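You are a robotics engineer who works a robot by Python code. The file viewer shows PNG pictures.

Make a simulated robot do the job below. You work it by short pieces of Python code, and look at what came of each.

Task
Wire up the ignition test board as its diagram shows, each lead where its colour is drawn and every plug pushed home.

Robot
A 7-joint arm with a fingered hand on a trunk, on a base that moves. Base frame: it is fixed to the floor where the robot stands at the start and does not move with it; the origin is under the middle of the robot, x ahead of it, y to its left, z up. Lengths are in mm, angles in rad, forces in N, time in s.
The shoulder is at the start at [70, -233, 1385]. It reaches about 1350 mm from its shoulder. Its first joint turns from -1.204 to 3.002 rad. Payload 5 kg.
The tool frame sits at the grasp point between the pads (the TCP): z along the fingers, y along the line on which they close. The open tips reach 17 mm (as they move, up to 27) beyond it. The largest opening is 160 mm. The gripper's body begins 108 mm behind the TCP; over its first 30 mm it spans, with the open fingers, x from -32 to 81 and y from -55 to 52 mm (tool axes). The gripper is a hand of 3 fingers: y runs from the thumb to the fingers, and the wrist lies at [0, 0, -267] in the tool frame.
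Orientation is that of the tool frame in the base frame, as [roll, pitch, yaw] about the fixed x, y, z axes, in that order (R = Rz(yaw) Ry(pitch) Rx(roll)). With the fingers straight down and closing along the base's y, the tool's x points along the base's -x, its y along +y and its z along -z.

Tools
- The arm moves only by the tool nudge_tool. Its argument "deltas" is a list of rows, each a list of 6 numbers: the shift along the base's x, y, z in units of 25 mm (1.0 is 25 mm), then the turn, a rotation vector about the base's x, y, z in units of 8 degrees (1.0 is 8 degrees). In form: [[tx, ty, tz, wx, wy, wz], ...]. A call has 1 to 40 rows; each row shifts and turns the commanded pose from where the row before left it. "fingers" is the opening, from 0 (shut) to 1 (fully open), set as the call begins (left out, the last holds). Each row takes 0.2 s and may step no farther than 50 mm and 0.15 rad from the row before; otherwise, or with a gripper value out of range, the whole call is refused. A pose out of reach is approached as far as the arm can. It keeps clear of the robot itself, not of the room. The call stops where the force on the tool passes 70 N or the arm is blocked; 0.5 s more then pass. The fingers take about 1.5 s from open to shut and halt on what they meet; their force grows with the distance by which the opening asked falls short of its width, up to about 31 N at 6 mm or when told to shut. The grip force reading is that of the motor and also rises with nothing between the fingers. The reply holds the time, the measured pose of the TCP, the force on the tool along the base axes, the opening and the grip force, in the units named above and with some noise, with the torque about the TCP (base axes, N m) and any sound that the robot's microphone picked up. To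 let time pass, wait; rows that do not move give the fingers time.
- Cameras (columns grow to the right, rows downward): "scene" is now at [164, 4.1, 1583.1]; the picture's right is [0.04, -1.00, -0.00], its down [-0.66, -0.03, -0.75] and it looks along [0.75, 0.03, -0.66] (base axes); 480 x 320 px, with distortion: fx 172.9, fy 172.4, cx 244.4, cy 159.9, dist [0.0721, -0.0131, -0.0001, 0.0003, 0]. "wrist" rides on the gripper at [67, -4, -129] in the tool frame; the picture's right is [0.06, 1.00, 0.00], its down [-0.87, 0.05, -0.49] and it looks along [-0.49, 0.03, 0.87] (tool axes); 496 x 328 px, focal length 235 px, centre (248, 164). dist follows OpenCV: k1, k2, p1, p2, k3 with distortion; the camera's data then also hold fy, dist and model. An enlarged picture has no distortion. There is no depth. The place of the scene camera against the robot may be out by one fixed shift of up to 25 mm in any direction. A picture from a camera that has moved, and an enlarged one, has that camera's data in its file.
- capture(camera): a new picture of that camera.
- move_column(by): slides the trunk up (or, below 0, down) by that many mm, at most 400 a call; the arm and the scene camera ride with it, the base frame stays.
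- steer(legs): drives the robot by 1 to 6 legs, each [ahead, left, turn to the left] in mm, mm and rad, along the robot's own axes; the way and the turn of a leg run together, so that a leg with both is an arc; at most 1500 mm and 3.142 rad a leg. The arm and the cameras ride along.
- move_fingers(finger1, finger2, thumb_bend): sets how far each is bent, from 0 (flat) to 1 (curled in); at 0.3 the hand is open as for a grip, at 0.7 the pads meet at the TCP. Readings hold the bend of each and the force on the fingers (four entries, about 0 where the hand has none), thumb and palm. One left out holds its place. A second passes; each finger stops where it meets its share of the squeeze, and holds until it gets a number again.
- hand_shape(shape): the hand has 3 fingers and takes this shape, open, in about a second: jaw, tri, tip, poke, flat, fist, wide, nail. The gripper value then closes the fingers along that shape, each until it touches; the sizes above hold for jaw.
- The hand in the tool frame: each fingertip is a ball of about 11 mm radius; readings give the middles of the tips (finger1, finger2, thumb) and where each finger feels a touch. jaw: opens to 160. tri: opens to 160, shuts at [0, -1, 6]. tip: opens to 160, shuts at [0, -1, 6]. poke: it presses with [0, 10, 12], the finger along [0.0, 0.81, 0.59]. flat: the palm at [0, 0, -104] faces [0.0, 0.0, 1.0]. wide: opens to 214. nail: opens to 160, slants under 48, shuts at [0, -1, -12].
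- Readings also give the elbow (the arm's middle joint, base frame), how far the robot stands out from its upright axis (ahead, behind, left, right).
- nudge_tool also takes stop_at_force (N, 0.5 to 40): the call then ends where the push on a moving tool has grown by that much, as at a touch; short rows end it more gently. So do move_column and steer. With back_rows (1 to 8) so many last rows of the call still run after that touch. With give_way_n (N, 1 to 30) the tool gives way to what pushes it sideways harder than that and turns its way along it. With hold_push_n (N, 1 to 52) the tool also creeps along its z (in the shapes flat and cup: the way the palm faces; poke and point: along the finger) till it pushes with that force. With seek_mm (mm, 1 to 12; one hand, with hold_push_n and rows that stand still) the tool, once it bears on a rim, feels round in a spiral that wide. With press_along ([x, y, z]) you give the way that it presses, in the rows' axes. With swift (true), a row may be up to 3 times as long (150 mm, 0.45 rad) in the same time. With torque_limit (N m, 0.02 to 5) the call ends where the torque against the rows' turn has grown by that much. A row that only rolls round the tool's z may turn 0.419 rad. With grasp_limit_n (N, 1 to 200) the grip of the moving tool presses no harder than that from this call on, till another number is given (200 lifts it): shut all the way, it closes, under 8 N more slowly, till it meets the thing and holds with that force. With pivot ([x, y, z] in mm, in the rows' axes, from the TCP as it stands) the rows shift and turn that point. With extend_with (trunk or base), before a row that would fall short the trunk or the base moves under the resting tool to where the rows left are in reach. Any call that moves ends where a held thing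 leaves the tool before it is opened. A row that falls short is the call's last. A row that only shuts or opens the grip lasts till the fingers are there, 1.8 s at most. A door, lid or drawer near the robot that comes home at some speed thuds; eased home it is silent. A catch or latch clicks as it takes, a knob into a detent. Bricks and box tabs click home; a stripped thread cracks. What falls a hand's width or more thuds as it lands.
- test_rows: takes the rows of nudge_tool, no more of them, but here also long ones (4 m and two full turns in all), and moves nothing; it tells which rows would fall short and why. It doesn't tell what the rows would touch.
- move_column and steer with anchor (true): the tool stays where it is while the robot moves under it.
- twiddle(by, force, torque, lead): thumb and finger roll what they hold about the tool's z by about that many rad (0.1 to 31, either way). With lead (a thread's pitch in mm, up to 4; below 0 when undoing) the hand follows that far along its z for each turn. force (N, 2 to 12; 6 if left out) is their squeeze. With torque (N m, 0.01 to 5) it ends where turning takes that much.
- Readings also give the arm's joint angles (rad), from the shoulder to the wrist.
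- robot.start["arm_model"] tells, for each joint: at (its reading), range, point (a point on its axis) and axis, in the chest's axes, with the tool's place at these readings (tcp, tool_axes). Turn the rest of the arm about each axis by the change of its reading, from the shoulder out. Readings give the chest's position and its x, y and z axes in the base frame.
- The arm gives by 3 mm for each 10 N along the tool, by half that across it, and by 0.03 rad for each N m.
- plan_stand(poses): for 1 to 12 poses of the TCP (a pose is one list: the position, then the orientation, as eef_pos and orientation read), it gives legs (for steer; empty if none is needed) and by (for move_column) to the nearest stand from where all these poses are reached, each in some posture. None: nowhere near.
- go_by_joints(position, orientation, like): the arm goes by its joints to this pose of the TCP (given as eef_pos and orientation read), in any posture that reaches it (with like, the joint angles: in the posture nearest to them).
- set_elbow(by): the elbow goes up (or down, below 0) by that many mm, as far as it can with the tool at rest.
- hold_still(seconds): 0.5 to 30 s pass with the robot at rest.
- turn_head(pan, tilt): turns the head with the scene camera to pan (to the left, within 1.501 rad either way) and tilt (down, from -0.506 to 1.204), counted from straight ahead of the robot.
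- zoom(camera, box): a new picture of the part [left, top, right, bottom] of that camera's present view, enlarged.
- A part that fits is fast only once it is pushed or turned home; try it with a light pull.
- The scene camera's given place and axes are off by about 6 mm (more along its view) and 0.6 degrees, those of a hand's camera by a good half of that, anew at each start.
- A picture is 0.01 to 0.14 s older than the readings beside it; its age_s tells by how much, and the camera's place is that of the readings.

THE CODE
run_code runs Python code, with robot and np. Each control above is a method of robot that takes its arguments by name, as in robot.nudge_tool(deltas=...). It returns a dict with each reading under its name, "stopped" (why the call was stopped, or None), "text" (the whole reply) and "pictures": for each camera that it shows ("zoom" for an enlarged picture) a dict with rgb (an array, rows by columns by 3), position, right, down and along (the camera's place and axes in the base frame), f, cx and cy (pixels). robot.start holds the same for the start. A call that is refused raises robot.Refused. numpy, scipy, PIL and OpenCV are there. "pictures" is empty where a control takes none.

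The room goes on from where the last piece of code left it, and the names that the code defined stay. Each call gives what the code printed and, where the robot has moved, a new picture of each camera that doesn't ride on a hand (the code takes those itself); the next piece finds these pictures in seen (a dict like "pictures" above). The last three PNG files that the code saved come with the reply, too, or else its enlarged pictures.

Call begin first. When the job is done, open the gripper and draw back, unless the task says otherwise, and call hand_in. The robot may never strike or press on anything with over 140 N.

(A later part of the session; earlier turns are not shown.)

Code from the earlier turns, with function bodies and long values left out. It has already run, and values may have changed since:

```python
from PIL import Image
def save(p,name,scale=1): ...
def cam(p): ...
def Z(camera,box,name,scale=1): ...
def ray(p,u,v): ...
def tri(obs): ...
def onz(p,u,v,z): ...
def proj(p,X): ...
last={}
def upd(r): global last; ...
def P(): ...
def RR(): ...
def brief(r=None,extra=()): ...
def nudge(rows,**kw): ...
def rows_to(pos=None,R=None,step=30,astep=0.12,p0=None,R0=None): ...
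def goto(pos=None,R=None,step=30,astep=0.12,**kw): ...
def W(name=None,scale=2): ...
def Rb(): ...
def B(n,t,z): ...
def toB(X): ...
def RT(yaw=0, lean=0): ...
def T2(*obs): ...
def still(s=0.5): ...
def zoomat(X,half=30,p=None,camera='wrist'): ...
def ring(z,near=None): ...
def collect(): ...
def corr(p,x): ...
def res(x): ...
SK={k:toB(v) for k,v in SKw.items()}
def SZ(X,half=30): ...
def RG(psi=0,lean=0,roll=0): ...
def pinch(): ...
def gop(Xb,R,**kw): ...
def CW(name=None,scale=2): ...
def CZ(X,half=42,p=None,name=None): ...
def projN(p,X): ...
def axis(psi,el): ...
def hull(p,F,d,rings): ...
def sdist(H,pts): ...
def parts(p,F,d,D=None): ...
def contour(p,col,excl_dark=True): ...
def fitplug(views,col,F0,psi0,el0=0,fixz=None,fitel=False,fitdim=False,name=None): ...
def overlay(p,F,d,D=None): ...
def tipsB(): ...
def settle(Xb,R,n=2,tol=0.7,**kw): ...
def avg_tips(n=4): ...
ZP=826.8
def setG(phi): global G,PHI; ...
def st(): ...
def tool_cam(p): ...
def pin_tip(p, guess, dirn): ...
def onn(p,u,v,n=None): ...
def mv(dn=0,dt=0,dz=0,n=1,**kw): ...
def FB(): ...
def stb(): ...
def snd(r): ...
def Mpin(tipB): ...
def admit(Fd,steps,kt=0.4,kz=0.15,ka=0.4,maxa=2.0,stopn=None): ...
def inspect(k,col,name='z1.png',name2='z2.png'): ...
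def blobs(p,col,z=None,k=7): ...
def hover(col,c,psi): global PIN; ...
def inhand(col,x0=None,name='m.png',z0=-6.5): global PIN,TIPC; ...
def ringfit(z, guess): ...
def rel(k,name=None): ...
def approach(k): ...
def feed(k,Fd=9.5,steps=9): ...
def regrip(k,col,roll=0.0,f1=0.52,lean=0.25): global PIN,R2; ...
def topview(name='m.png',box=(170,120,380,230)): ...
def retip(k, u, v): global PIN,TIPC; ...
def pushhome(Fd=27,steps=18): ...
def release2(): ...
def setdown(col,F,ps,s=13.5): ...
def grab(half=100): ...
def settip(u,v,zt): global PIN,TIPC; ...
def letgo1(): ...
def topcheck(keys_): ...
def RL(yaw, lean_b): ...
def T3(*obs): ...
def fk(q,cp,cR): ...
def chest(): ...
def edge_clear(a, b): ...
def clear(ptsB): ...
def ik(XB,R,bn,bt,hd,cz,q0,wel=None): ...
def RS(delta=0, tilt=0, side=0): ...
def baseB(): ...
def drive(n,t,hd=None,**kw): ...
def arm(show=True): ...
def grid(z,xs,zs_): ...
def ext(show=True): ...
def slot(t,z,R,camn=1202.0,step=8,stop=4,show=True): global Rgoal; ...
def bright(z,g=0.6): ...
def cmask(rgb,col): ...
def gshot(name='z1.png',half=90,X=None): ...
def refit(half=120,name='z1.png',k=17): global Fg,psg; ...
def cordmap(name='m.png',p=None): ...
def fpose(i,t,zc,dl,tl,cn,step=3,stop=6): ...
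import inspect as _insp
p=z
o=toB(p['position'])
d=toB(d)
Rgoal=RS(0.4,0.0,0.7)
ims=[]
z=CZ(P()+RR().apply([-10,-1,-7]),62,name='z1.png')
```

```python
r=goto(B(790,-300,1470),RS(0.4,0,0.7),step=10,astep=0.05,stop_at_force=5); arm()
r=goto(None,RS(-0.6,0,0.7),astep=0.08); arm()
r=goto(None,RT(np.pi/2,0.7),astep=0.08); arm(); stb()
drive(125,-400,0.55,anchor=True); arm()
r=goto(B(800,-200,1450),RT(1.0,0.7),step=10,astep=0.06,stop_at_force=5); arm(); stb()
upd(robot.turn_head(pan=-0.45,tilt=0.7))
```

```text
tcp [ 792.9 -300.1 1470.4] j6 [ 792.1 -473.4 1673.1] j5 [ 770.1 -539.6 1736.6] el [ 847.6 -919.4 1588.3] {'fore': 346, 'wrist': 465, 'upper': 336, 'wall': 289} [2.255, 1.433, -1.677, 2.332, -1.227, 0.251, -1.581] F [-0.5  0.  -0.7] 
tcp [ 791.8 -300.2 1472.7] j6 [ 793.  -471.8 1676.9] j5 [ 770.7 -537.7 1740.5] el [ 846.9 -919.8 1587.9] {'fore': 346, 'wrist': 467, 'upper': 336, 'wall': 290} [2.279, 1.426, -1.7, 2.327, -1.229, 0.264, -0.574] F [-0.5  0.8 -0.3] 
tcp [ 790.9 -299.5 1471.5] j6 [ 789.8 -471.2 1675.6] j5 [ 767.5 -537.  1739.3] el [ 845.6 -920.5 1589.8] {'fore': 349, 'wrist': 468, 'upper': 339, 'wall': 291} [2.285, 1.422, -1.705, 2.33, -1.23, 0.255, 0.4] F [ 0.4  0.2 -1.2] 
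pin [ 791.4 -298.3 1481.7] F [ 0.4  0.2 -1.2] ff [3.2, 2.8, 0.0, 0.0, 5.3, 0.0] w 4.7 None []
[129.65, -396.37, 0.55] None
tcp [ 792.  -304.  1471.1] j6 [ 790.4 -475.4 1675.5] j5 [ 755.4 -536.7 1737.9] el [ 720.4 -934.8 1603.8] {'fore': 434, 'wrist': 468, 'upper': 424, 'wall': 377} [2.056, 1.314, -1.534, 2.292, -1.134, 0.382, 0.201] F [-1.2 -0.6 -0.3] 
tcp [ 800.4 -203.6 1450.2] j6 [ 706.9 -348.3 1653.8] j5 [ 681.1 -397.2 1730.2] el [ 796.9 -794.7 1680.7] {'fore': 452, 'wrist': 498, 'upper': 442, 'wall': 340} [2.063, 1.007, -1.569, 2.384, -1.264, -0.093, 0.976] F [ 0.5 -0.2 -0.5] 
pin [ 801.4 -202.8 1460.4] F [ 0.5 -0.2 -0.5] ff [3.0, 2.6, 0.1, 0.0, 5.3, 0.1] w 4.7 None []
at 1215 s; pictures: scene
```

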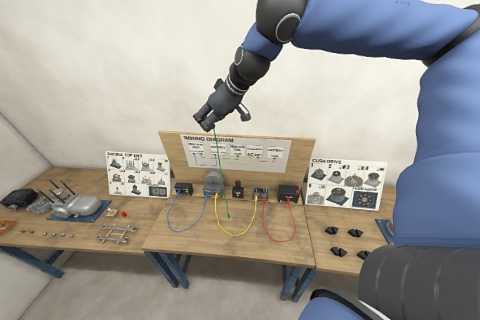

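```python
r=goto(B(830,-60,1445),RT(0.7,0.7),step=10,astep=0.06,stop_at_force=5); arm()
drive(120,-230,0.2,anchor=True); arm()
r=goto(B(850,20,1440),RT(0.3,0.65),step=10,astep=0.06,stop_at_force=5); arm()
drive(115,-40,0.0,anchor=True); arm(); stb()
upd(robot.turn_head(pan=-0.05,tilt=0.7))
```

```text
tcp [ 828.3  -58.6 1447.1] j6 [ 697.  -169.  1651.2] j5 [ 665.  -200.1 1734.3] el [ 796.1 -595.4 1796.1] {'fore': 555, 'wrist': 503, 'upper': 543, 'wall': 341} [2.199, 0.595, -1.843, 2.157, -1.243, -0.211, 1.408] F [ 0.2 -0.4  0. ] 
[118.71, -226.68, 0.19] None
tcp [ 830.4  -62.1 1447.4] j6 [ 697.5 -171.6 1651. ] j5 [ 663.8 -207.2 1731.5] el [ 693.2 -623.3 1796.1] {'fore': 583, 'wrist': 502, 'upper': 594, 'wall': 444} [2.166, 0.545, -1.773, 2.189, -1.091, -0.171, 1.185] F [-0.1 -0.1  0. ] 
tcp [ 849.    18.1 1439.8] j6 [ 693.7  -30.1 1651.3] j5 [ 646.9  -43.6 1731.9] el [ 685.9 -445.3 1853.7] {'fore': 594, 'wrist': 505, 'upper': 643, 'wall': 451} [2.236, 0.213, -1.855, 1.983, -1.241, -0.112, 1.656] F [-0.1 -0.3 -0.2] 
[117.27, -38.7, 0.01] None
tcp [ 849.    18.3 1439.6] j6 [ 693.7  -28.4 1651.4] j5 [ 649.1  -43.  1733.1] el [ 609.2 -449.2 1844.9] {'fore': 593, 'wrist': 505, 'upper': 682, 'wall': 473} [2.244, 0.382, -1.852, 2.129, -1.152, -0.133, 1.468] F [-0.  -1.  -0.9] 
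pin [ 850.8   18.3 1449.7] F [-0.  -1.  -0.9] ff [4.9, 3.1, 0.0, 0.0, 7.8, 0.0] w 4.0 None []
at 1242 s; pictures: scene
```

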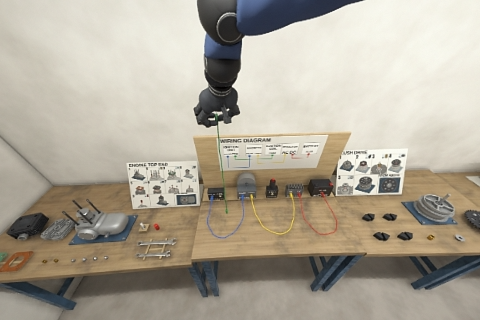

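```python
BOOT=np.array([15.,0,-7])
def gob(Xb,R,**kw): return goto(B(*Xb)-R.apply(BOOT),R,**kw)
def peek(box=(180,170,340,260)):
    z=robot.zoom(camera='scene',box=list(box))['pictures']['zoom']; return z
r=gob([855,20,1410],RT(0.05,0.65),step=6,astep=0.05); still(1.5); arm()
ims=[peek((195,180,285,240))['rgb']]
r=gob([850,20,1385],RT(0.05,0.65),step=4,astep=0.05); still(1); ims.append(peek((195,180,285,240))['rgb'])
r=gob([800,20,1360],RT(0.05,0.6),step=5,astep=0.05); still(1); ims.append(peek((195,180,285,240))['rgb'])
r=gob([765,18,1325],RT(0.05,0.6),step=5,astep=0.05); still(1); ims.append(peek((195,180,285,240))['rgb'])
arm(); stb()
Image.fromarray(np.vstack([np.hstack(ims[:2]),np.hstack(ims[2:])])).resize((1440,960),Image.LANCZOS).save('m.png')
```

```text
tcp [ 871.8   22.2 1412.2] j6 [ 708.8   13.3 1623. ] j5 [ 663.5   13.2 1705.7] el [ 632.6 -385.3 1843.2] {'fore': 563, 'wrist': 474, 'upper': 667, 'wall': 458} [2.222, 0.267, -1.89, 2.059, -1.258, -0.161, 1.724] F [ 0.   0.2 -0.1] 
tcp [ 781.6   16.5 1326.6] j6 [ 630.2   10.3 1546. ] j5 [ 592.2   16.4 1632.1] el [ 638.9 -343.2 1844.5] {'fore': 560, 'wrist': 480, 'upper': 664, 'wall': 498} [2.225, 0.194, -1.969, 2.248, -1.213, -0.209, 1.962] F [0.1 0.1 0.1] 
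pin [ 783.9   16.2 1336.6] F [0.1 0.1 0.1] ff [4.1, 2.6, 0.0, 0.0, 6.4, 0.1] w 3.5 None []
at 1259 s; pictures: scene, m.png
```

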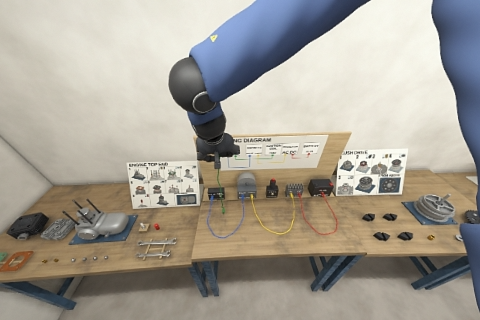

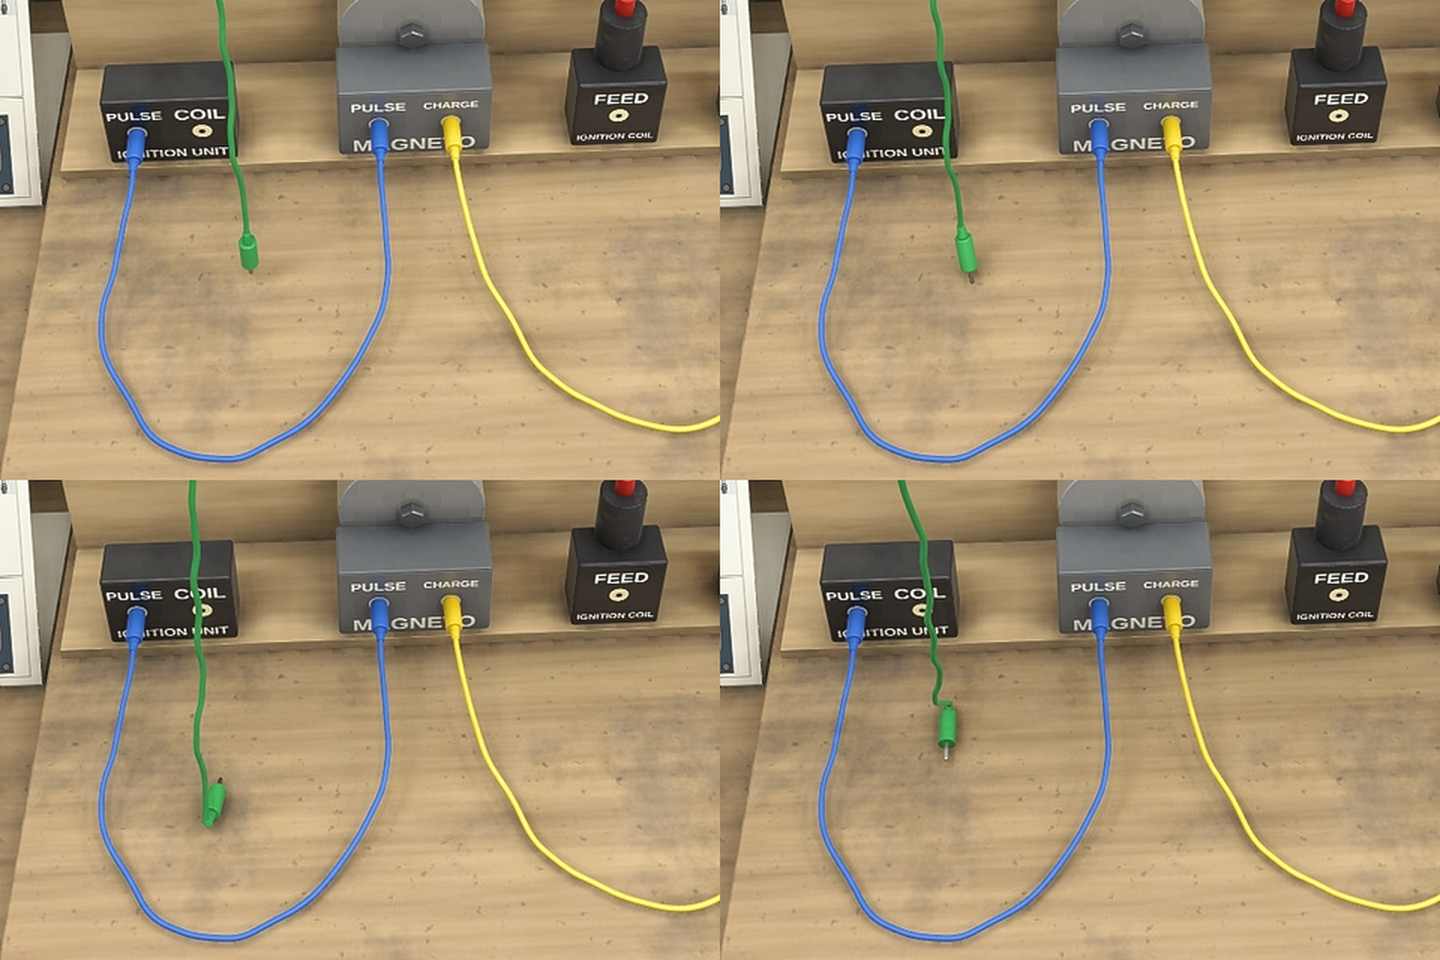

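```python
z=CZ(P()+RR().apply([-10,-1,-7]),62,name='z1.png')
upd(robot.move_column(by=-130,anchor=True)); arm()
r=gob([700,-40,1260],RT(0.05,0.55),step=8,astep=0.05); arm()
r=gob([660,-150,1150],RT(0.05,0.45),step=8,astep=0.05); arm()
r=gob([660,-280,1040],RT(0.0,0.3),step=8,astep=0.05); arm(); stb()
upd(robot.turn_head(pan=-0.05,tilt=0.85)); topview()
```

```text
tcp [ 781.    17.4 1328.1] j6 [ 629.6   10.  1547.5] j5 [ 574.5    6.7 1624. ] el [ 574.5 -385.1 1780.8] {'fore': 569, 'wrist': 481, 'upper': 652, 'wall': 537} [2.379, 0.269, -1.857, 2.19, -1.246, 0.021, 1.854] F [-0.2 -0.1 -0.2] 
tcp [ 716.5  -39.  1260.2] j6 [ 576.5  -45.6 1487.1] j5 [ 529.4  -46.6 1568.7] el [ 570.8 -411.6 1779.6] {'fore': 573, 'wrist': 494, 'upper': 654, 'wall': 566} [2.391, 0.312, -1.932, 2.395, -1.178, -0.033, 1.995] F [ 0.3  0.4 -0.5] 
tcp [ 687.7 -128.4 1169.1] j6 [ 571.3 -133.  1409. ] j5 [ 542.7 -129.1 1498.7] el [ 465.6 -315.9 1876. ] {'fore': 527, 'wrist': 468, 'upper': 757, 'wall': 596} [2.676, 0.117, -2.555, 2.515, -0.515, -0.155, 1.911] F [ 0.1  0.2 -0.1] 
tcp [ 687.3 -140.7 1159.4] j6 [ 574.3 -143.3 1401. ] j5 [ 547.9 -138.7 1491.3] el [ 483.9 -336.3 1863.7] {'fore': 519, 'wrist': 462, 'upper': 745, 'wall': 593} [2.639, 0.154, -2.553, 2.515, -0.552, -0.164, 1.895] F [ 0.5 -0.3 -0.6] 
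pin [ 691.1 -140.9 1168.9] F [ 0.5 -0.3 -0.6] ff [3.3, 2.7, 0.0, 0.1, 6.2, 0.1] w 3.2 None []
at 1271 s; pictures: scene, z1.png, m.png
```

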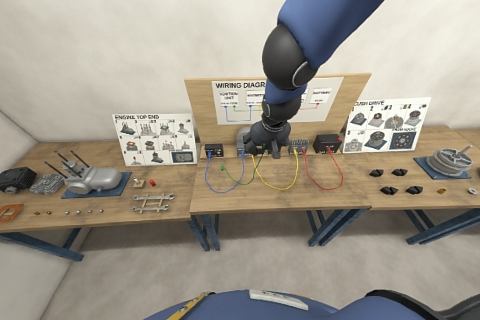

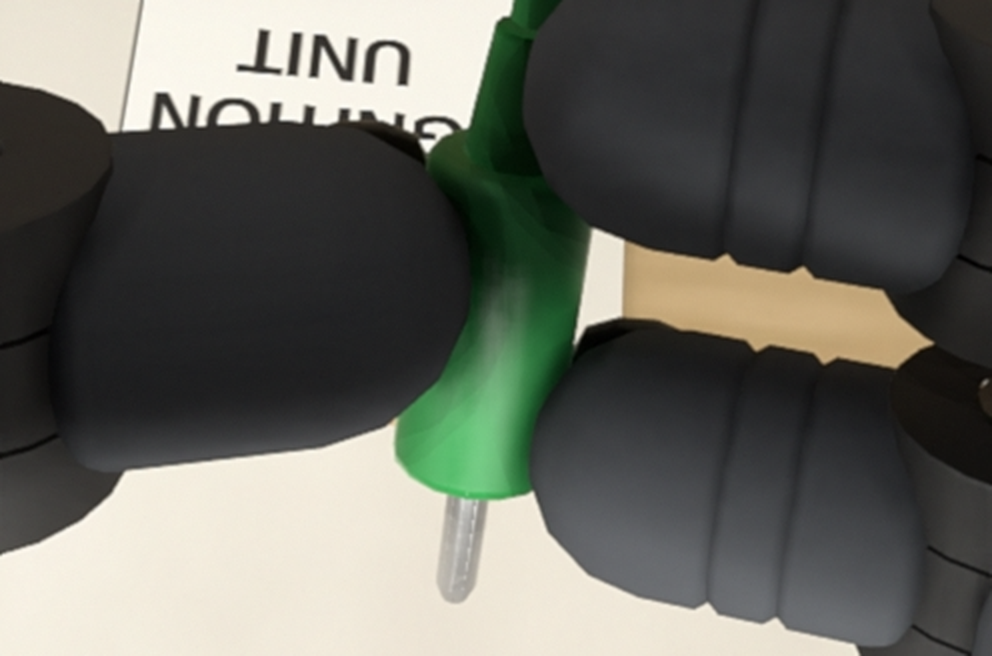

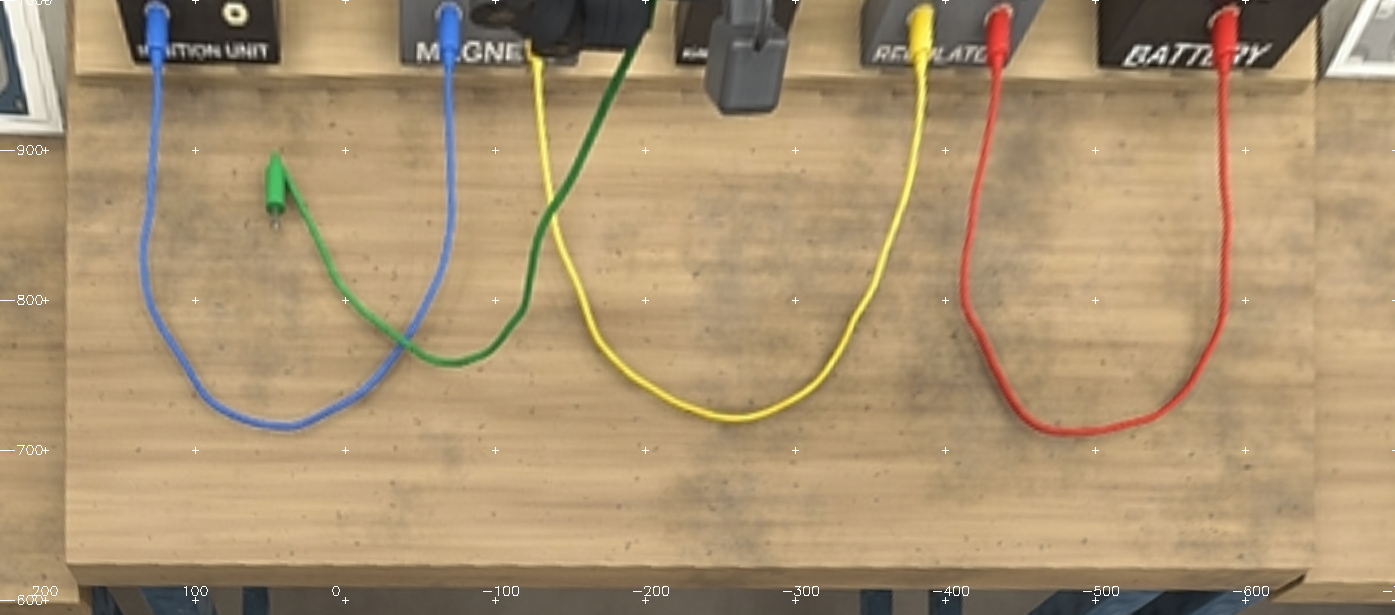

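```python
drive(40,-20,anchor=True); arm()
r=upd(robot.set_elbow(by=-400)); arm(); stb(); print(r['text'][:200])
```

```text
[40.22, -19.62, -0.0] None
tcp [ 685.8 -141.4 1159.7] j6 [ 573.4 -143.6 1401.6] j5 [ 543.  -142.3 1490.8] el [ 438.  -387.1 1825.7] {'fore': 523, 'wrist': 463, 'upper': 775, 'wall': 594} [2.55, 0.274, -2.555, 2.372, -0.63, -0.11, 1.723] F [-0.2  1.  -0.3] 
tcp [ 686.3 -141.5 1159.5] j6 [ 573.7 -143.9 1401.3] j5 [ 549.5 -142.5 1492.3] el [ 550.8 -559.8 1553. ] {'fore': 518, 'wrist': 463, 'upper': 523, 'wall': 586} [1.941, 0.641, -1.73, 2.356, -1.461, -0.178, 1.667] F [ 1.2  0.9 -0.6] 
pin [ 690.2 -141.8 1169. ] F [ 1.2  0.9 -0.6] ff [3.3, 2.6, 0.0, 0.0, 6.2, 0.0] w 3.1 None []
time_s: 1276.7
eef_pos: [700.7, -3.3, 1159.5]
orientation: [-3.134, 0.43, -2.898]
ft_force: [1.0, 1.1, -0.6]
wrist_torque: [-0.01, 0.01, 0.02]
width: 3.1
grasp_force: 8.1
shape: nail
bend: [0.74, 0.74
at 1277 s; pictures: scene
```

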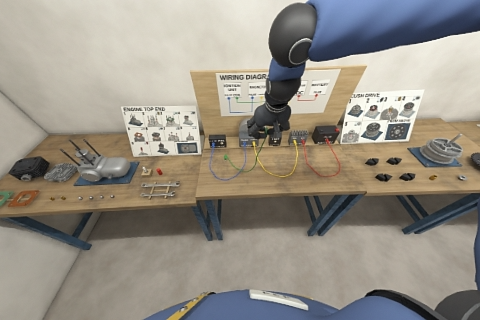

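```python
r=gob([670,-250,1040],RT(0.0,0.3),step=10,astep=0.05); arm()
r=gob([650,-340,940],RT(0.0,0.15),step=10,astep=0.05); arm()
r=set_=upd(robot.set_elbow(by=-120)); arm()
r=gob([630,-400,920],RT(0.0,0.1),step=5,astep=0.05,stop_at_force=3); arm(); stb()
topview(box=(170,110,380,220))
```

```text
tcp [ 689.1 -249.6 1037.5] j6 [ 607.7 -249.4 1291.5] j5 [ 602.3 -252.8 1385.5] el [ 497.5 -637.9 1530. ] {'fore': 428, 'wrist': 405, 'upper': 557, 'wall': 559} [1.955, 0.808, -2.077, 2.297, -1.194, -0.255, 1.424] F [-0.1  0.6 -0.3] 
tcp [ 662.9 -341.8  934.3] j6 [ 619.3 -341.9 1197.4] j5 [ 624.7 -350.9 1291.1] el [ 450.8 -697.6 1462.8] {'fore': 385, 'wrist': 387, 'upper': 572, 'wall': 538} [1.845, 0.96, -2.175, 2.199, -1.112, -0.241, 1.166] F [0.5 0.4 0.8] 
tcp [ 662.1 -342.6  935.2] j6 [ 621.5 -343.3 1198.8] j5 [ 627.7 -352.5 1292.4] el [ 431.3 -715.5 1374.2] {'fore': 382, 'wrist': 384, 'upper': 566, 'wall': 535} [1.614, 1.028, -1.806, 2.203, -1.337, -0.239, 1.154] F [-0.1 -0.8 -0.8] 
tcp [ 644.4 -399.   913.7] j6 [ 614.7 -399.  1178.8] j5 [ 622.6 -410.2 1272. ] el [ 387.  -744.4 1379.3] {'fore': 385, 'wrist': 388, 'upper': 610, 'wall': 540} [1.613, 1.119, -1.874, 2.164, -1.285, -0.229, 1.019] F [ 0.2  0.8 -0.8] 
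pin [ 651.2 -399.5  921.4] F [ 0.2  0.8 -0.8] ff [3.7, 3.5, 0.1, 0.1, 7.3, 0.1] w 3.1 None []
at 1290 s; pictures: scene, m.png
```

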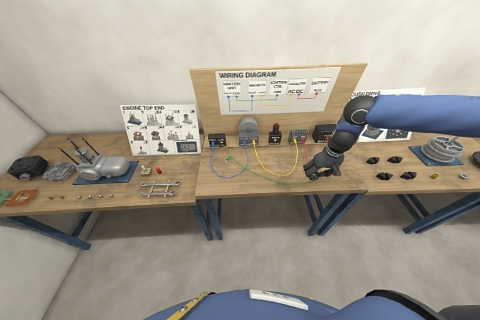

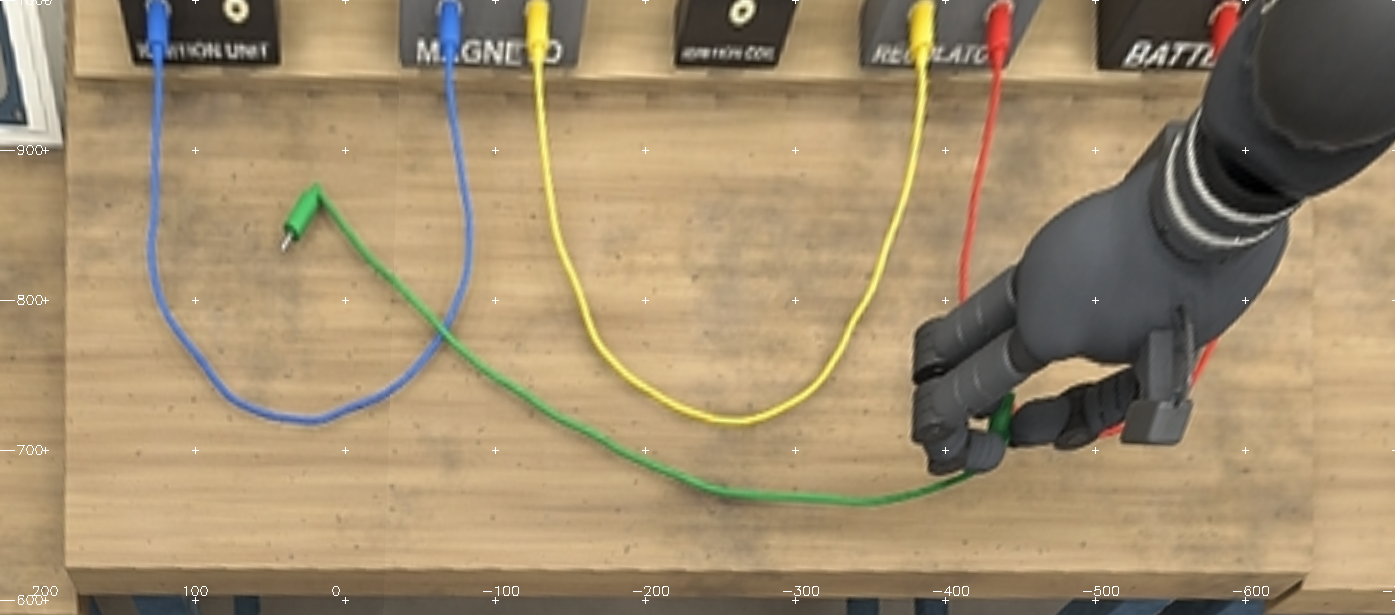

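```python
r=gob([600,-425,945],RT(0.0,0.1),step=4,astep=0.05,stop_at_force=3); arm(); stb()
topview(box=(170,110,380,220))
```

```text
tcp [ 617.6 -423.7  939.1] j6 [ 590.1 -424.1 1204.4] j5 [ 595.8 -434.1 1297.9] el [ 345.7 -765.2 1386.3] {'fore': 414, 'wrist': 416, 'upper': 652, 'wall': 567} [1.644, 1.199, -1.852, 2.22, -1.332, -0.195, 1.0] F [ 0.5 -0.  -0.8] 
pin [ 624.3 -424.2  946.8] F [ 0.5 -0.  -0.8] ff [3.7, 3.5, 0.0, 0.1, 7.3, 0.0] w 3.1 None []
at 1294 s; pictures: scene, m.png
```

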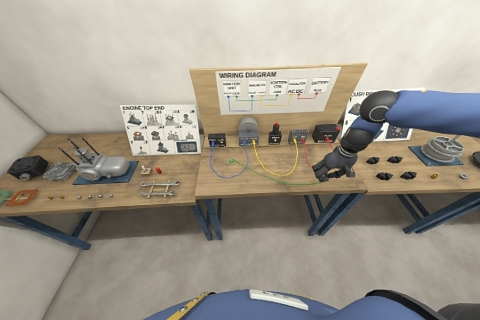

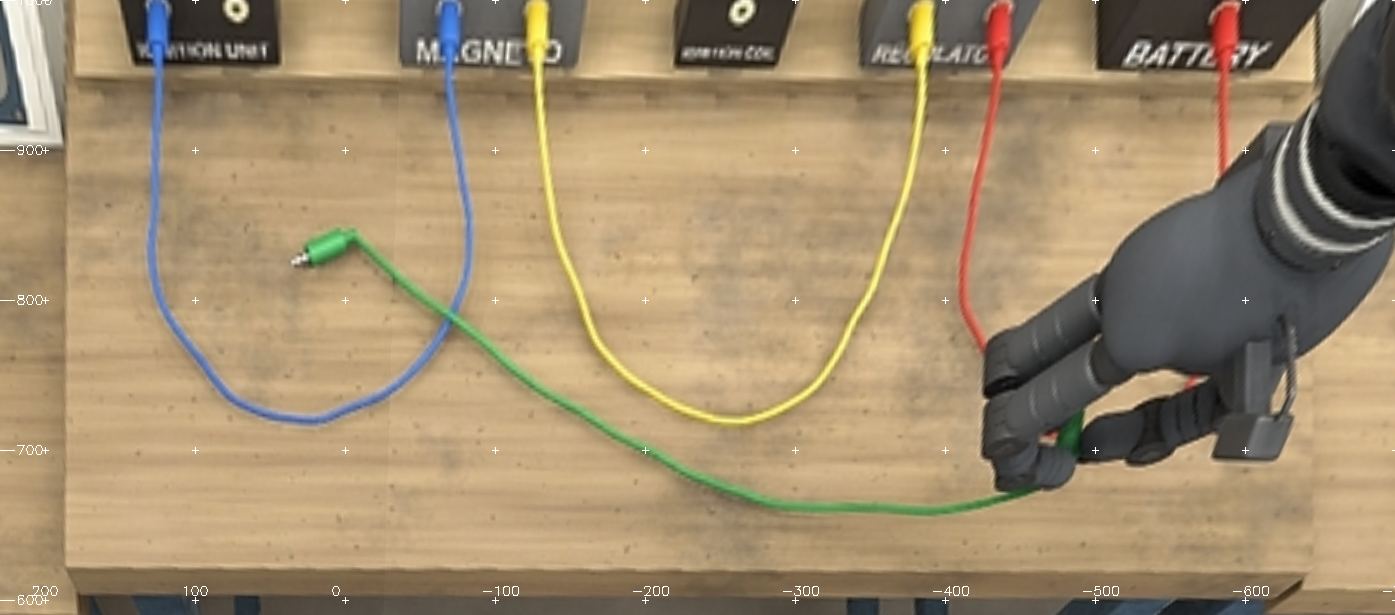

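```python
r=gob([592,-450,948],RT(0.0,0.1),step=4,astep=0.05,stop_at_force=3); stb()
r=gob([700,-330,915],RT(0.0,0.05),step=10,astep=0.05,stop_at_force=4); stb()
r=gob([800,-270,900],RT(0.0,0.0),step=10,astep=0.05,stop_at_force=4); arm(); stb()
drive(115,-20,anchor=True); arm()
topview()
x,F,d=inhand('g',name='z1.png')
```

```text
pin [ 613.8 -450.1  951.4] F [ 0.2  0.1 -0.2] ff [3.5, 3.5, 0.0, 0.0, 7.3, 0.0] w 3.1 None []
pin [ 724.  -331.3  915.8] F [ 0.6 -0.5  0.7] ff [3.9, 3.4, 0.0, 0.0, 7.3, 0.1] w 3.1 None []
tcp [ 812.9 -270.3  892.9] j6 [ 811.2 -269.2 1159.6] j5 [ 814.8 -271.5 1253.8] el [ 562.  -589.1 1386. ] {'fore': 192, 'wrist': 195, 'upper': 442, 'wall': 348} [1.564, 0.698, -1.871, 1.698, -1.272, -0.054, 0.995] F [ 0.1  0.4 -0.1] 
pin [ 820.4 -270.8  899.9] F [ 0.1  0.4 -0.1] ff [3.7, 3.3, 0.0, 0.0, 7.4, 0.0] w 3.1 None []
[113.96, -22.22, 0.0] None
tcp [ 812.  -267.9  894.8] j6 [ 811.8 -266.6 1161.5] j5 [ 819.5 -270.  1255.4] el [ 615.8 -619.3 1385.1] {'fore': 187, 'wrist': 190, 'upper': 391, 'wall': 343} [1.583, 0.77, -1.887, 1.895, -1.283, -0.093, 1.114] F [-0.7  0.2  0. ] 
inhand front [-20.9  -4.2  -5.5] tip [-34.4  -4.9  -4.8] phi 2.7 el -2.8 rms 0.15 186
at 1312 s; pictures: scene, m.png, z1.png
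```

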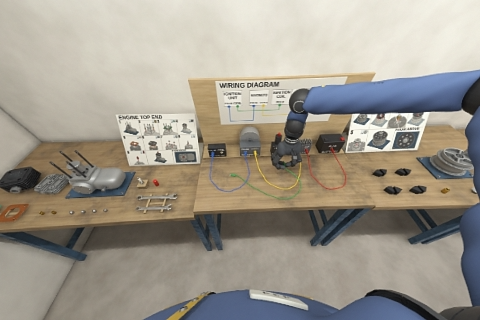

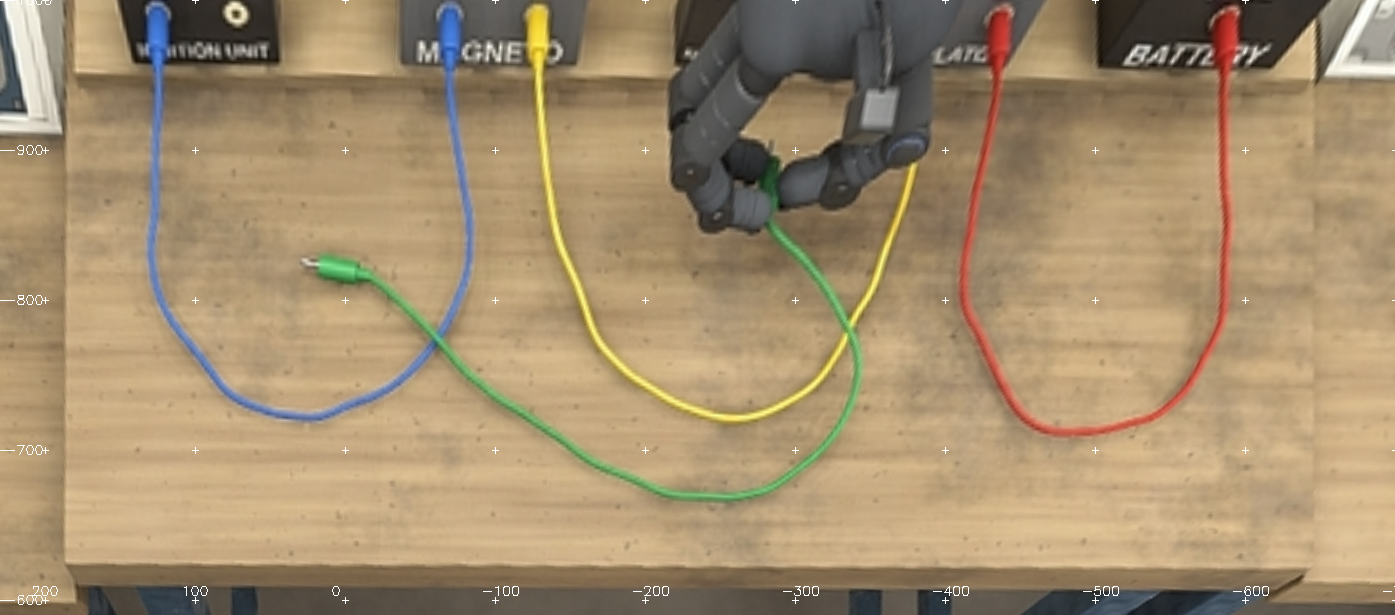

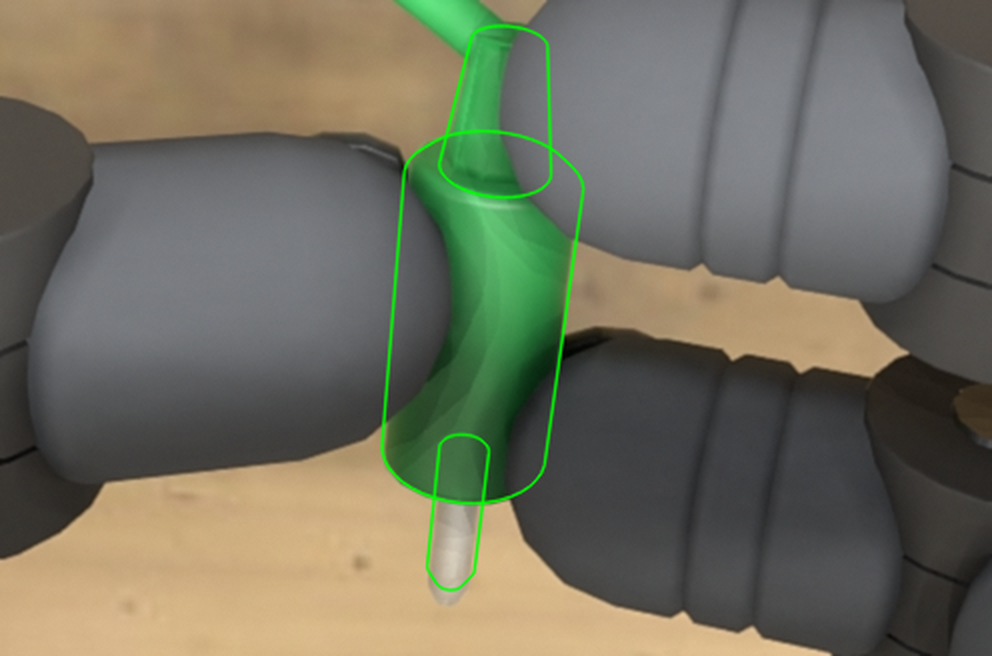

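```python
st(); print(last['bend'])
```

```text
[ 846.7 -273.   895.9] F [0.35, -0.25, -0.11] ff [3.8, 3.4, 0.0, 0.1, 7.3, 0.0] touch [[9.6, 2.7, -2.8], [-14.2, 5.3, -8.6], [-2.9, -6.9, -5.8]] tips [[14.9, 10.1, -11.9], [-15.3, 11.9, -11.5], [0.7, -15.2, -12.4]] w 3.1 None
[0.74, 0.74, 0.6]
at 1312 s; pictures: none, as the robot has not moved
```

```python
setG(4); PIN=np.array([-7.5,-0.5,-7.0])
gop([850,-258,850],RG(0,0,0),step=8,stop_at_force=3)
gop([850,-258,831],RG(0,0,0),step=4,stop_at_force=2); still(); stb()
mv(0,0,-4,n=4,stop_at_force=1.5); stb()
nudge([[0]*6]*6,fingers=28/160,grasp_limit_n=6); stb()
mv(0,0,30,n=4); still()
v=CZ(B(850,-258,ZP),70)
F,ps=fitplug([v],'g',np.array([863,-260,ZP]),0,fixz=ZP,name='z1.png')
```

```text
pin [ 850.2 -257.8  830.7] F [ 0.  -0.3 -0.2] ff [3.9, 3.4, 0.0, 0.0, 7.3, 0.1] w 3.1 None []
pin [ 849.5 -258.5  829.3] F [-0.1 -0.5  0.2] ff [3.8, 3.6, 0.0, 0.0, 7.6, 0.1] w 3.1 stopped in row 4: the force on the tool changed by as much as was asked; the commanded pose now lies on the row's line, as far along as the tool got []
pin [ 849.5 -258.5  829.2] F [ 0.  -0.3  0.1] ff [0.0, 0.0, 0.1, 0.0, 0.1, 0.1] w 25.8 None []
front [ 864.5 -256.2  826.8] psi 36.8 el 0.0 rms 0.22 [103]
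at 1322 s; pictures: scene, z1.png
```

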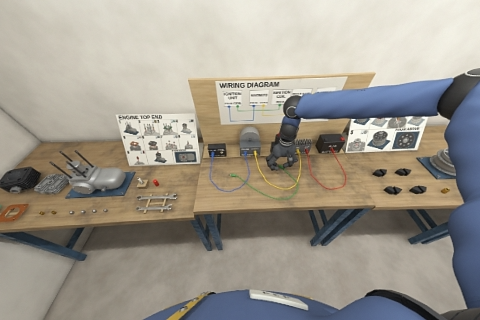

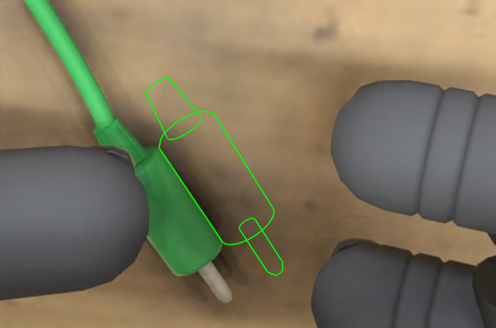

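```python
nudge([[0]*6]*3,fingers=26/160,grasp_limit_n=6)
F,ps=hover('g',[856,-276],np.radians(37))
F,ps=setdown('g',F,ps,s=13); arm()
```

```text
front [ 875.  -264.9  826.8] psi 36.9 el 0.0 rms 0.1 [399] 
front [ 875.  -264.9  826.8] psi 36.9 el 0.0 rms 0.1 [399] 
front [ 876.7 -263.9  826.8] psi 36.8 el 0.0 rms 0.12 [408] 
[ 864.1 -271.4  831.5] F [-0.17, 0.09, 0.11] ff [0.0, 0.1, 0.0, 0.0, 0.0, 0.0] touch None tips [[14.9, 23.6, -11.8], [-15.3, 23.8, -10.6], [0.0, -25.4, -13.2]] w 26.1 None
target [ 866.3 -271.6  826.8]
tcp [ 858.6 -276.5  824.5] j6 [ 858.  -275.9 1091.2] j5 [ 864.3 -279.8 1185.2] el [ 635.6 -588.6 1375.5] {'fore': 142, 'wrist': 145, 'upper': 369, 'wall': 299} [1.553, 0.698, -2.004, 1.717, -1.136, -0.082, 0.192] F [-0.1  0.1  0.1]
at 1332 s; pictures: scene, z1.png, z2.png
```

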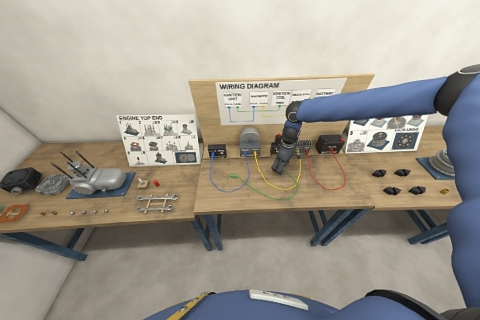

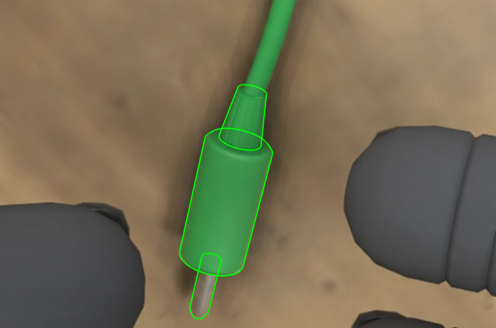

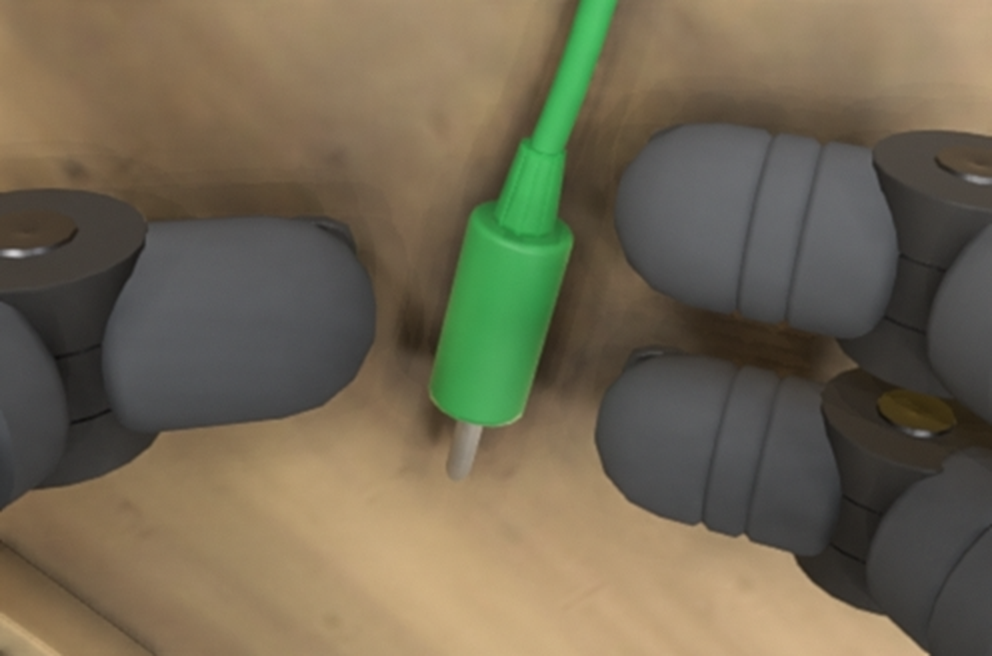

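```python
mv(1.5,0,-2); grab(70)
ok=last['finger forces'][4]>2.5 and last['width']>3.5
print(ok)
if ok:
    nudge([[0]*6]*2,fingers=0,grasp_limit_n=8); setG(4); PIN=np.array([-35.,-4,-7]); k='feed'
    c=toB(pinch()); gop([c[0],c[1],875],RR(),step=8)
    gop([905,SK[k][1],876],RG(0,0,0),step=10,astep=0.08)
    gop([923,SK[k][1],873],RG(0,0,0),step=6); st()
    x,F,d=inhand('g',name='z1.png')
```

```text
[ 866.6 -270.6  825.3] F [-0.65, 0.14, 2.93] ff [0.5, 1.7, 0.1, 0.0, 0.8, 0.1] touch [[13.8, 19.2, -0.6], [-15.8, 19.0, -2.3], [-0.5, -25.6, -1.4]] tips [[15.5, 24.4, -11.2], [-15.1, 23.3, -11.4], [0.0, -25.4, -13.2]] w 27.0 None
[ 866.8 -271.3  824. ] F [-0.18, 0.38, 2.24] ff [2.9, 2.9, 0.0, 0.0, 5.5, 0.0] touch [[14.5, 6.5, -6.3], [-14.9, 5.6, -7.7], [-0.7, -6.9, -10.9]] tips [[14.8, 13.0, -11.7], [-15.3, 13.5, -11.9], [0.1, -15.0, -13.8]] w 6.7 None
[ 867.1 -271.1  836.9] F [0.25, -0.16, -0.67] ff [2.0, 2.2, 0.0, 0.1, 4.5, 0.1] touch [[15.2, 5.1, -9.4], [-13.9, 5.6, -9.3], [-1.7, -4.9, -9.8]] tips [[14.8, 13.0, -11.7], [-15.3, 13.5, -11.9], [0.1, -15.0, -13.8]] w 6.2 None
True
[ 923.4 -261.8  873. ] F [-0.6, 0.1, -0.1] ff [2.2, 2.7, 0.0, 0.1, 5.5, 0.1] touch [[13.8, 3.8, -9.3], [-13.9, 4.4, -8.5], [-0.8, -7.1, -10.1]] tips [[15.2, 11.1, -12.5], [-15.3, 13.5, -11.9], [0.1, -15.0, -13.8]] w 6.0 None
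inhand front [-19.9  -4.4  -6.9] tip [-33.4  -5.6  -7.3] phi 4.8 el 1.5 rms 0.12 226
at 1347 s; pictures: scene, m.png, z1.png
```

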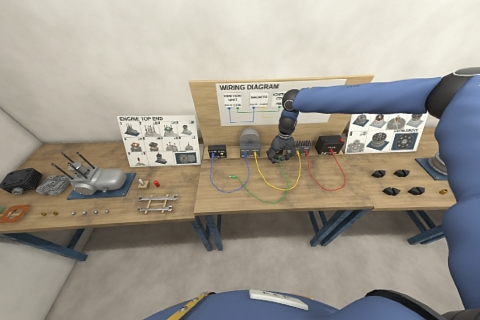

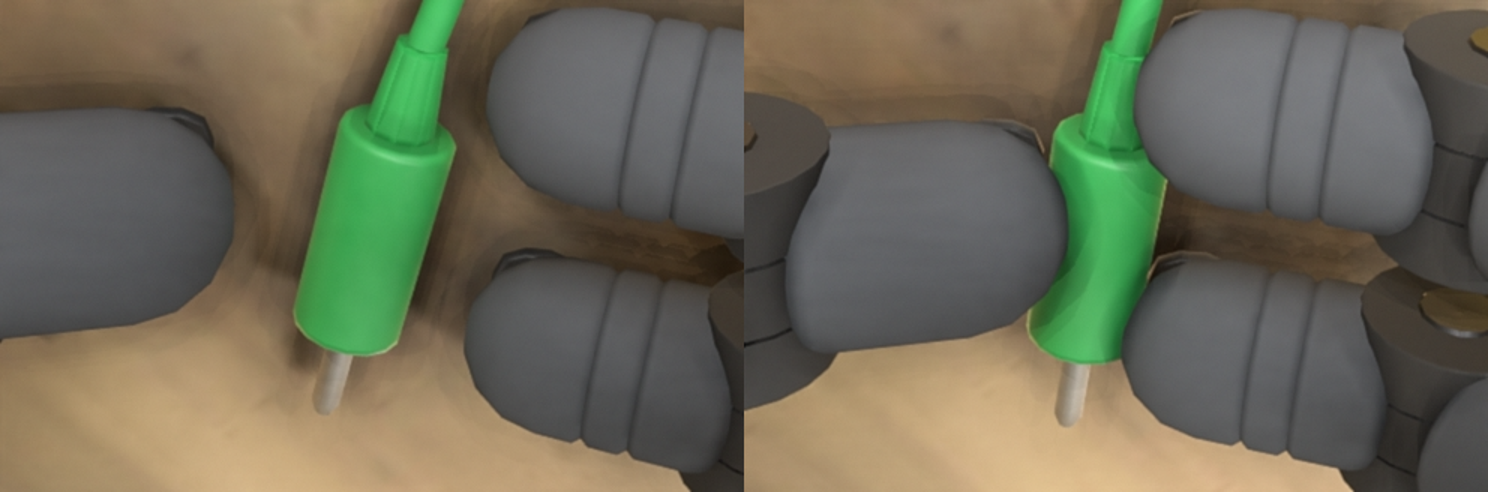

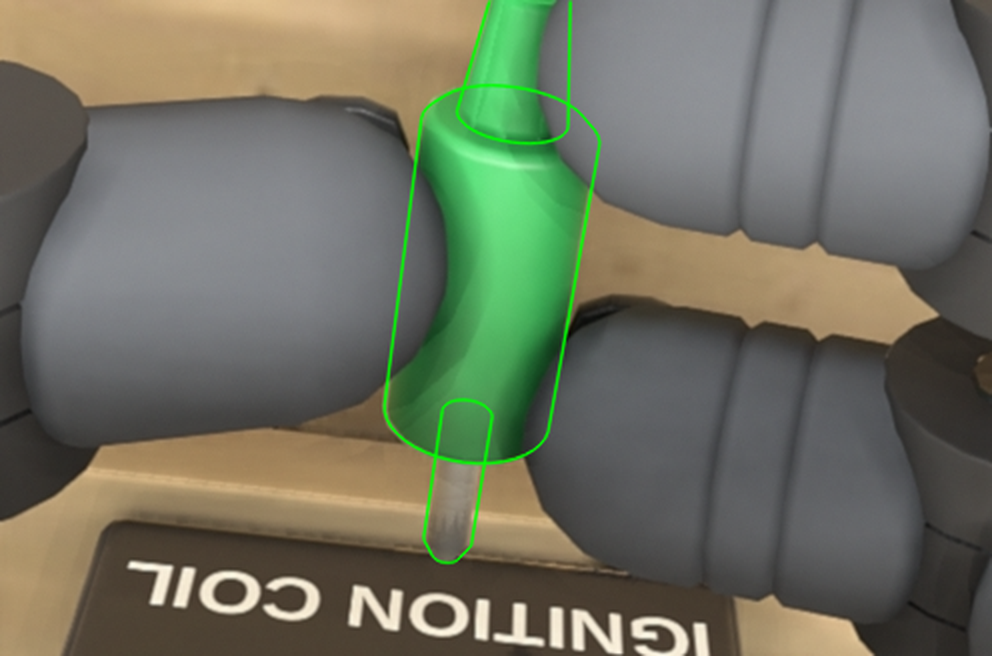

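```python
settip(447/2,558/2,-9.3)
gop([933,SK[k][1],873],RG(0,0,0),step=4,stop_at_force=3)
d=approach(k); arm()
```

```text
[-32.7  -5.4  -9.3]
hole [ 951.4 -264.1  872.5] score 68 tip [ 931.3 -262.9  873.6] d [20.1 -1.2 -1.1] F [0.2 0.1 0.3]
hole [ 951.4 -262.8  872.5] score 67 tip [ 942.8 -263.1  873. ] d [ 8.6  0.2 -0.5] F [ 0.  -0.3 -0.6]
hole [ 951.4 -263.8  872.5] score 64 tip [ 948.7 -263.4  871.6] d [ 2.7 -0.3  0.8] F [ 0.2 -0.1 -0.3]
pin [ 957.2 -265.   868.8] F [-0.6 -0.1  0.8] ff [2.2, 3.3, 0.0, 0.0, 5.2, 0.1] w 5.9 None []
hole [ 951.4 -263.7  873.9] score 60 tip [ 956.  -263.9  871.6] d [-4.6  0.2  2.3] F [-1.6  0.6 -0.3]
tcp [ 924.2 -262.4  859.5] j6 [ 922.5 -261.7 1126.2] j5 [ 925.8 -264.3 1220.4] el [ 655.2 -560.6 1363.2] {'fore': 80, 'wrist': 83, 'upper': 346, 'wall': 237} [1.517, 0.644, -1.864, 1.569, -1.246, -0.052, 0.846] F [-1.6  0.6 -0.3]
at 1358 s; pictures: scene, m.png
```

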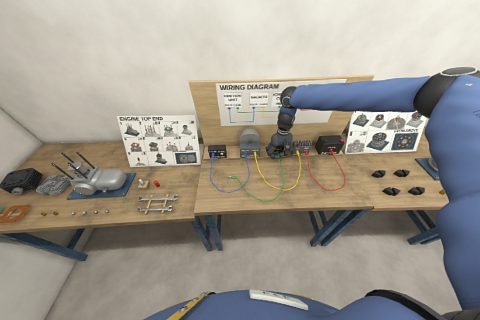

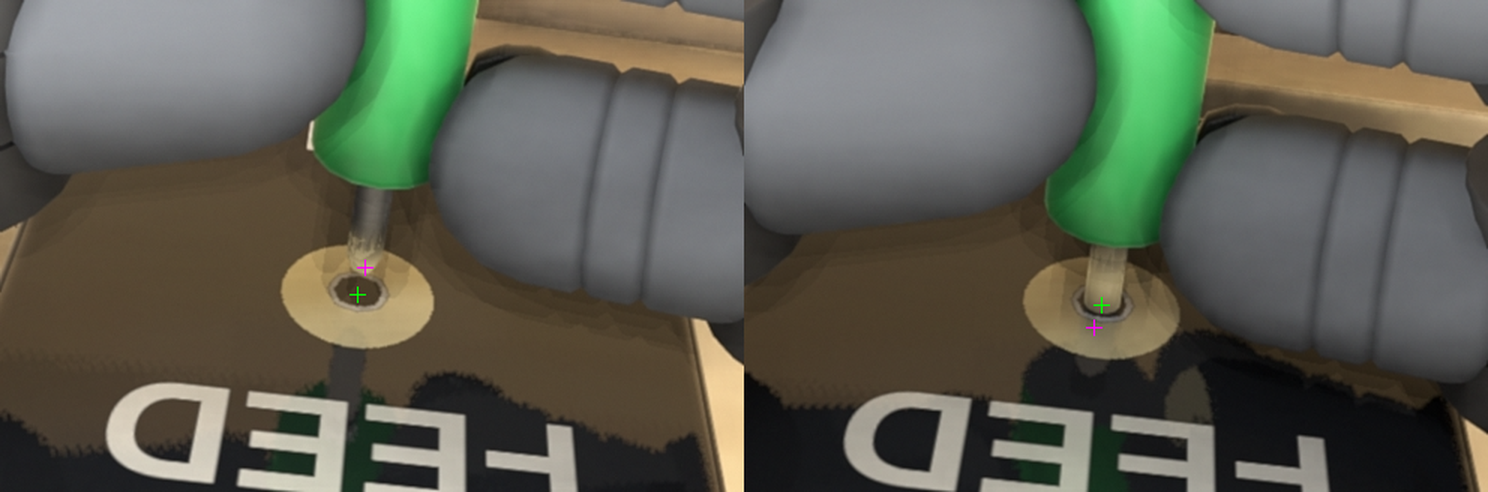

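```python
mv(1.0,0,2); still(); stb(); mv(1.0,0,2); still(); stb()
feed(k)
```

```text
pin [ 957.5 -265.1  873. ] F [-2.5  0.7 -1.1] ff [3.6, 3.4, 0.1, 0.0, 4.5, 0.1] w 6.0 None []
pin [ 958.2 -265.4  873.4] F [-2.5  1.1 -1. ] ff [5.3, 2.7, 0.0, 0.1, 4.1, 0.0] w 5.7 None []
0 [ 958.7 -265.6  873.7] [-4.3  0.5 -0.1] [4.0, 2.1] 4.0 [[11.3, 4.6, -6.1], [-13.9, 3.8, -7.9], [0.2, -6.0, -9.5]]
1 [ 960.7 -263.6  874.6] [-3.9  0.  -0.5] [3.3, 3.0] 3.8 [[12.0, 4.3, -6.2], [-17.0, 6.7, -9.0], [-0.2, -6.0, -9.2]]
2 [ 962.5 -264.2  875.6] [-5.7 -0.1  1. ] [3.6, 5.6] 7.3 [[12.5, 4.5, -4.7], [-18.2, 6.7, -8.4], [-0.3, -6.1, -8.2]]
3 [ 963. -264.  876.] [-10.4  -0.1   0.9] [5.2, 9.4] 9.3 [[11.9, 3.5, -5.4], [-18.8, 8.5, -9.7], [-1.6, -6.6, -6.9]]
at 1365 s; pictures: scene, z1.png
```

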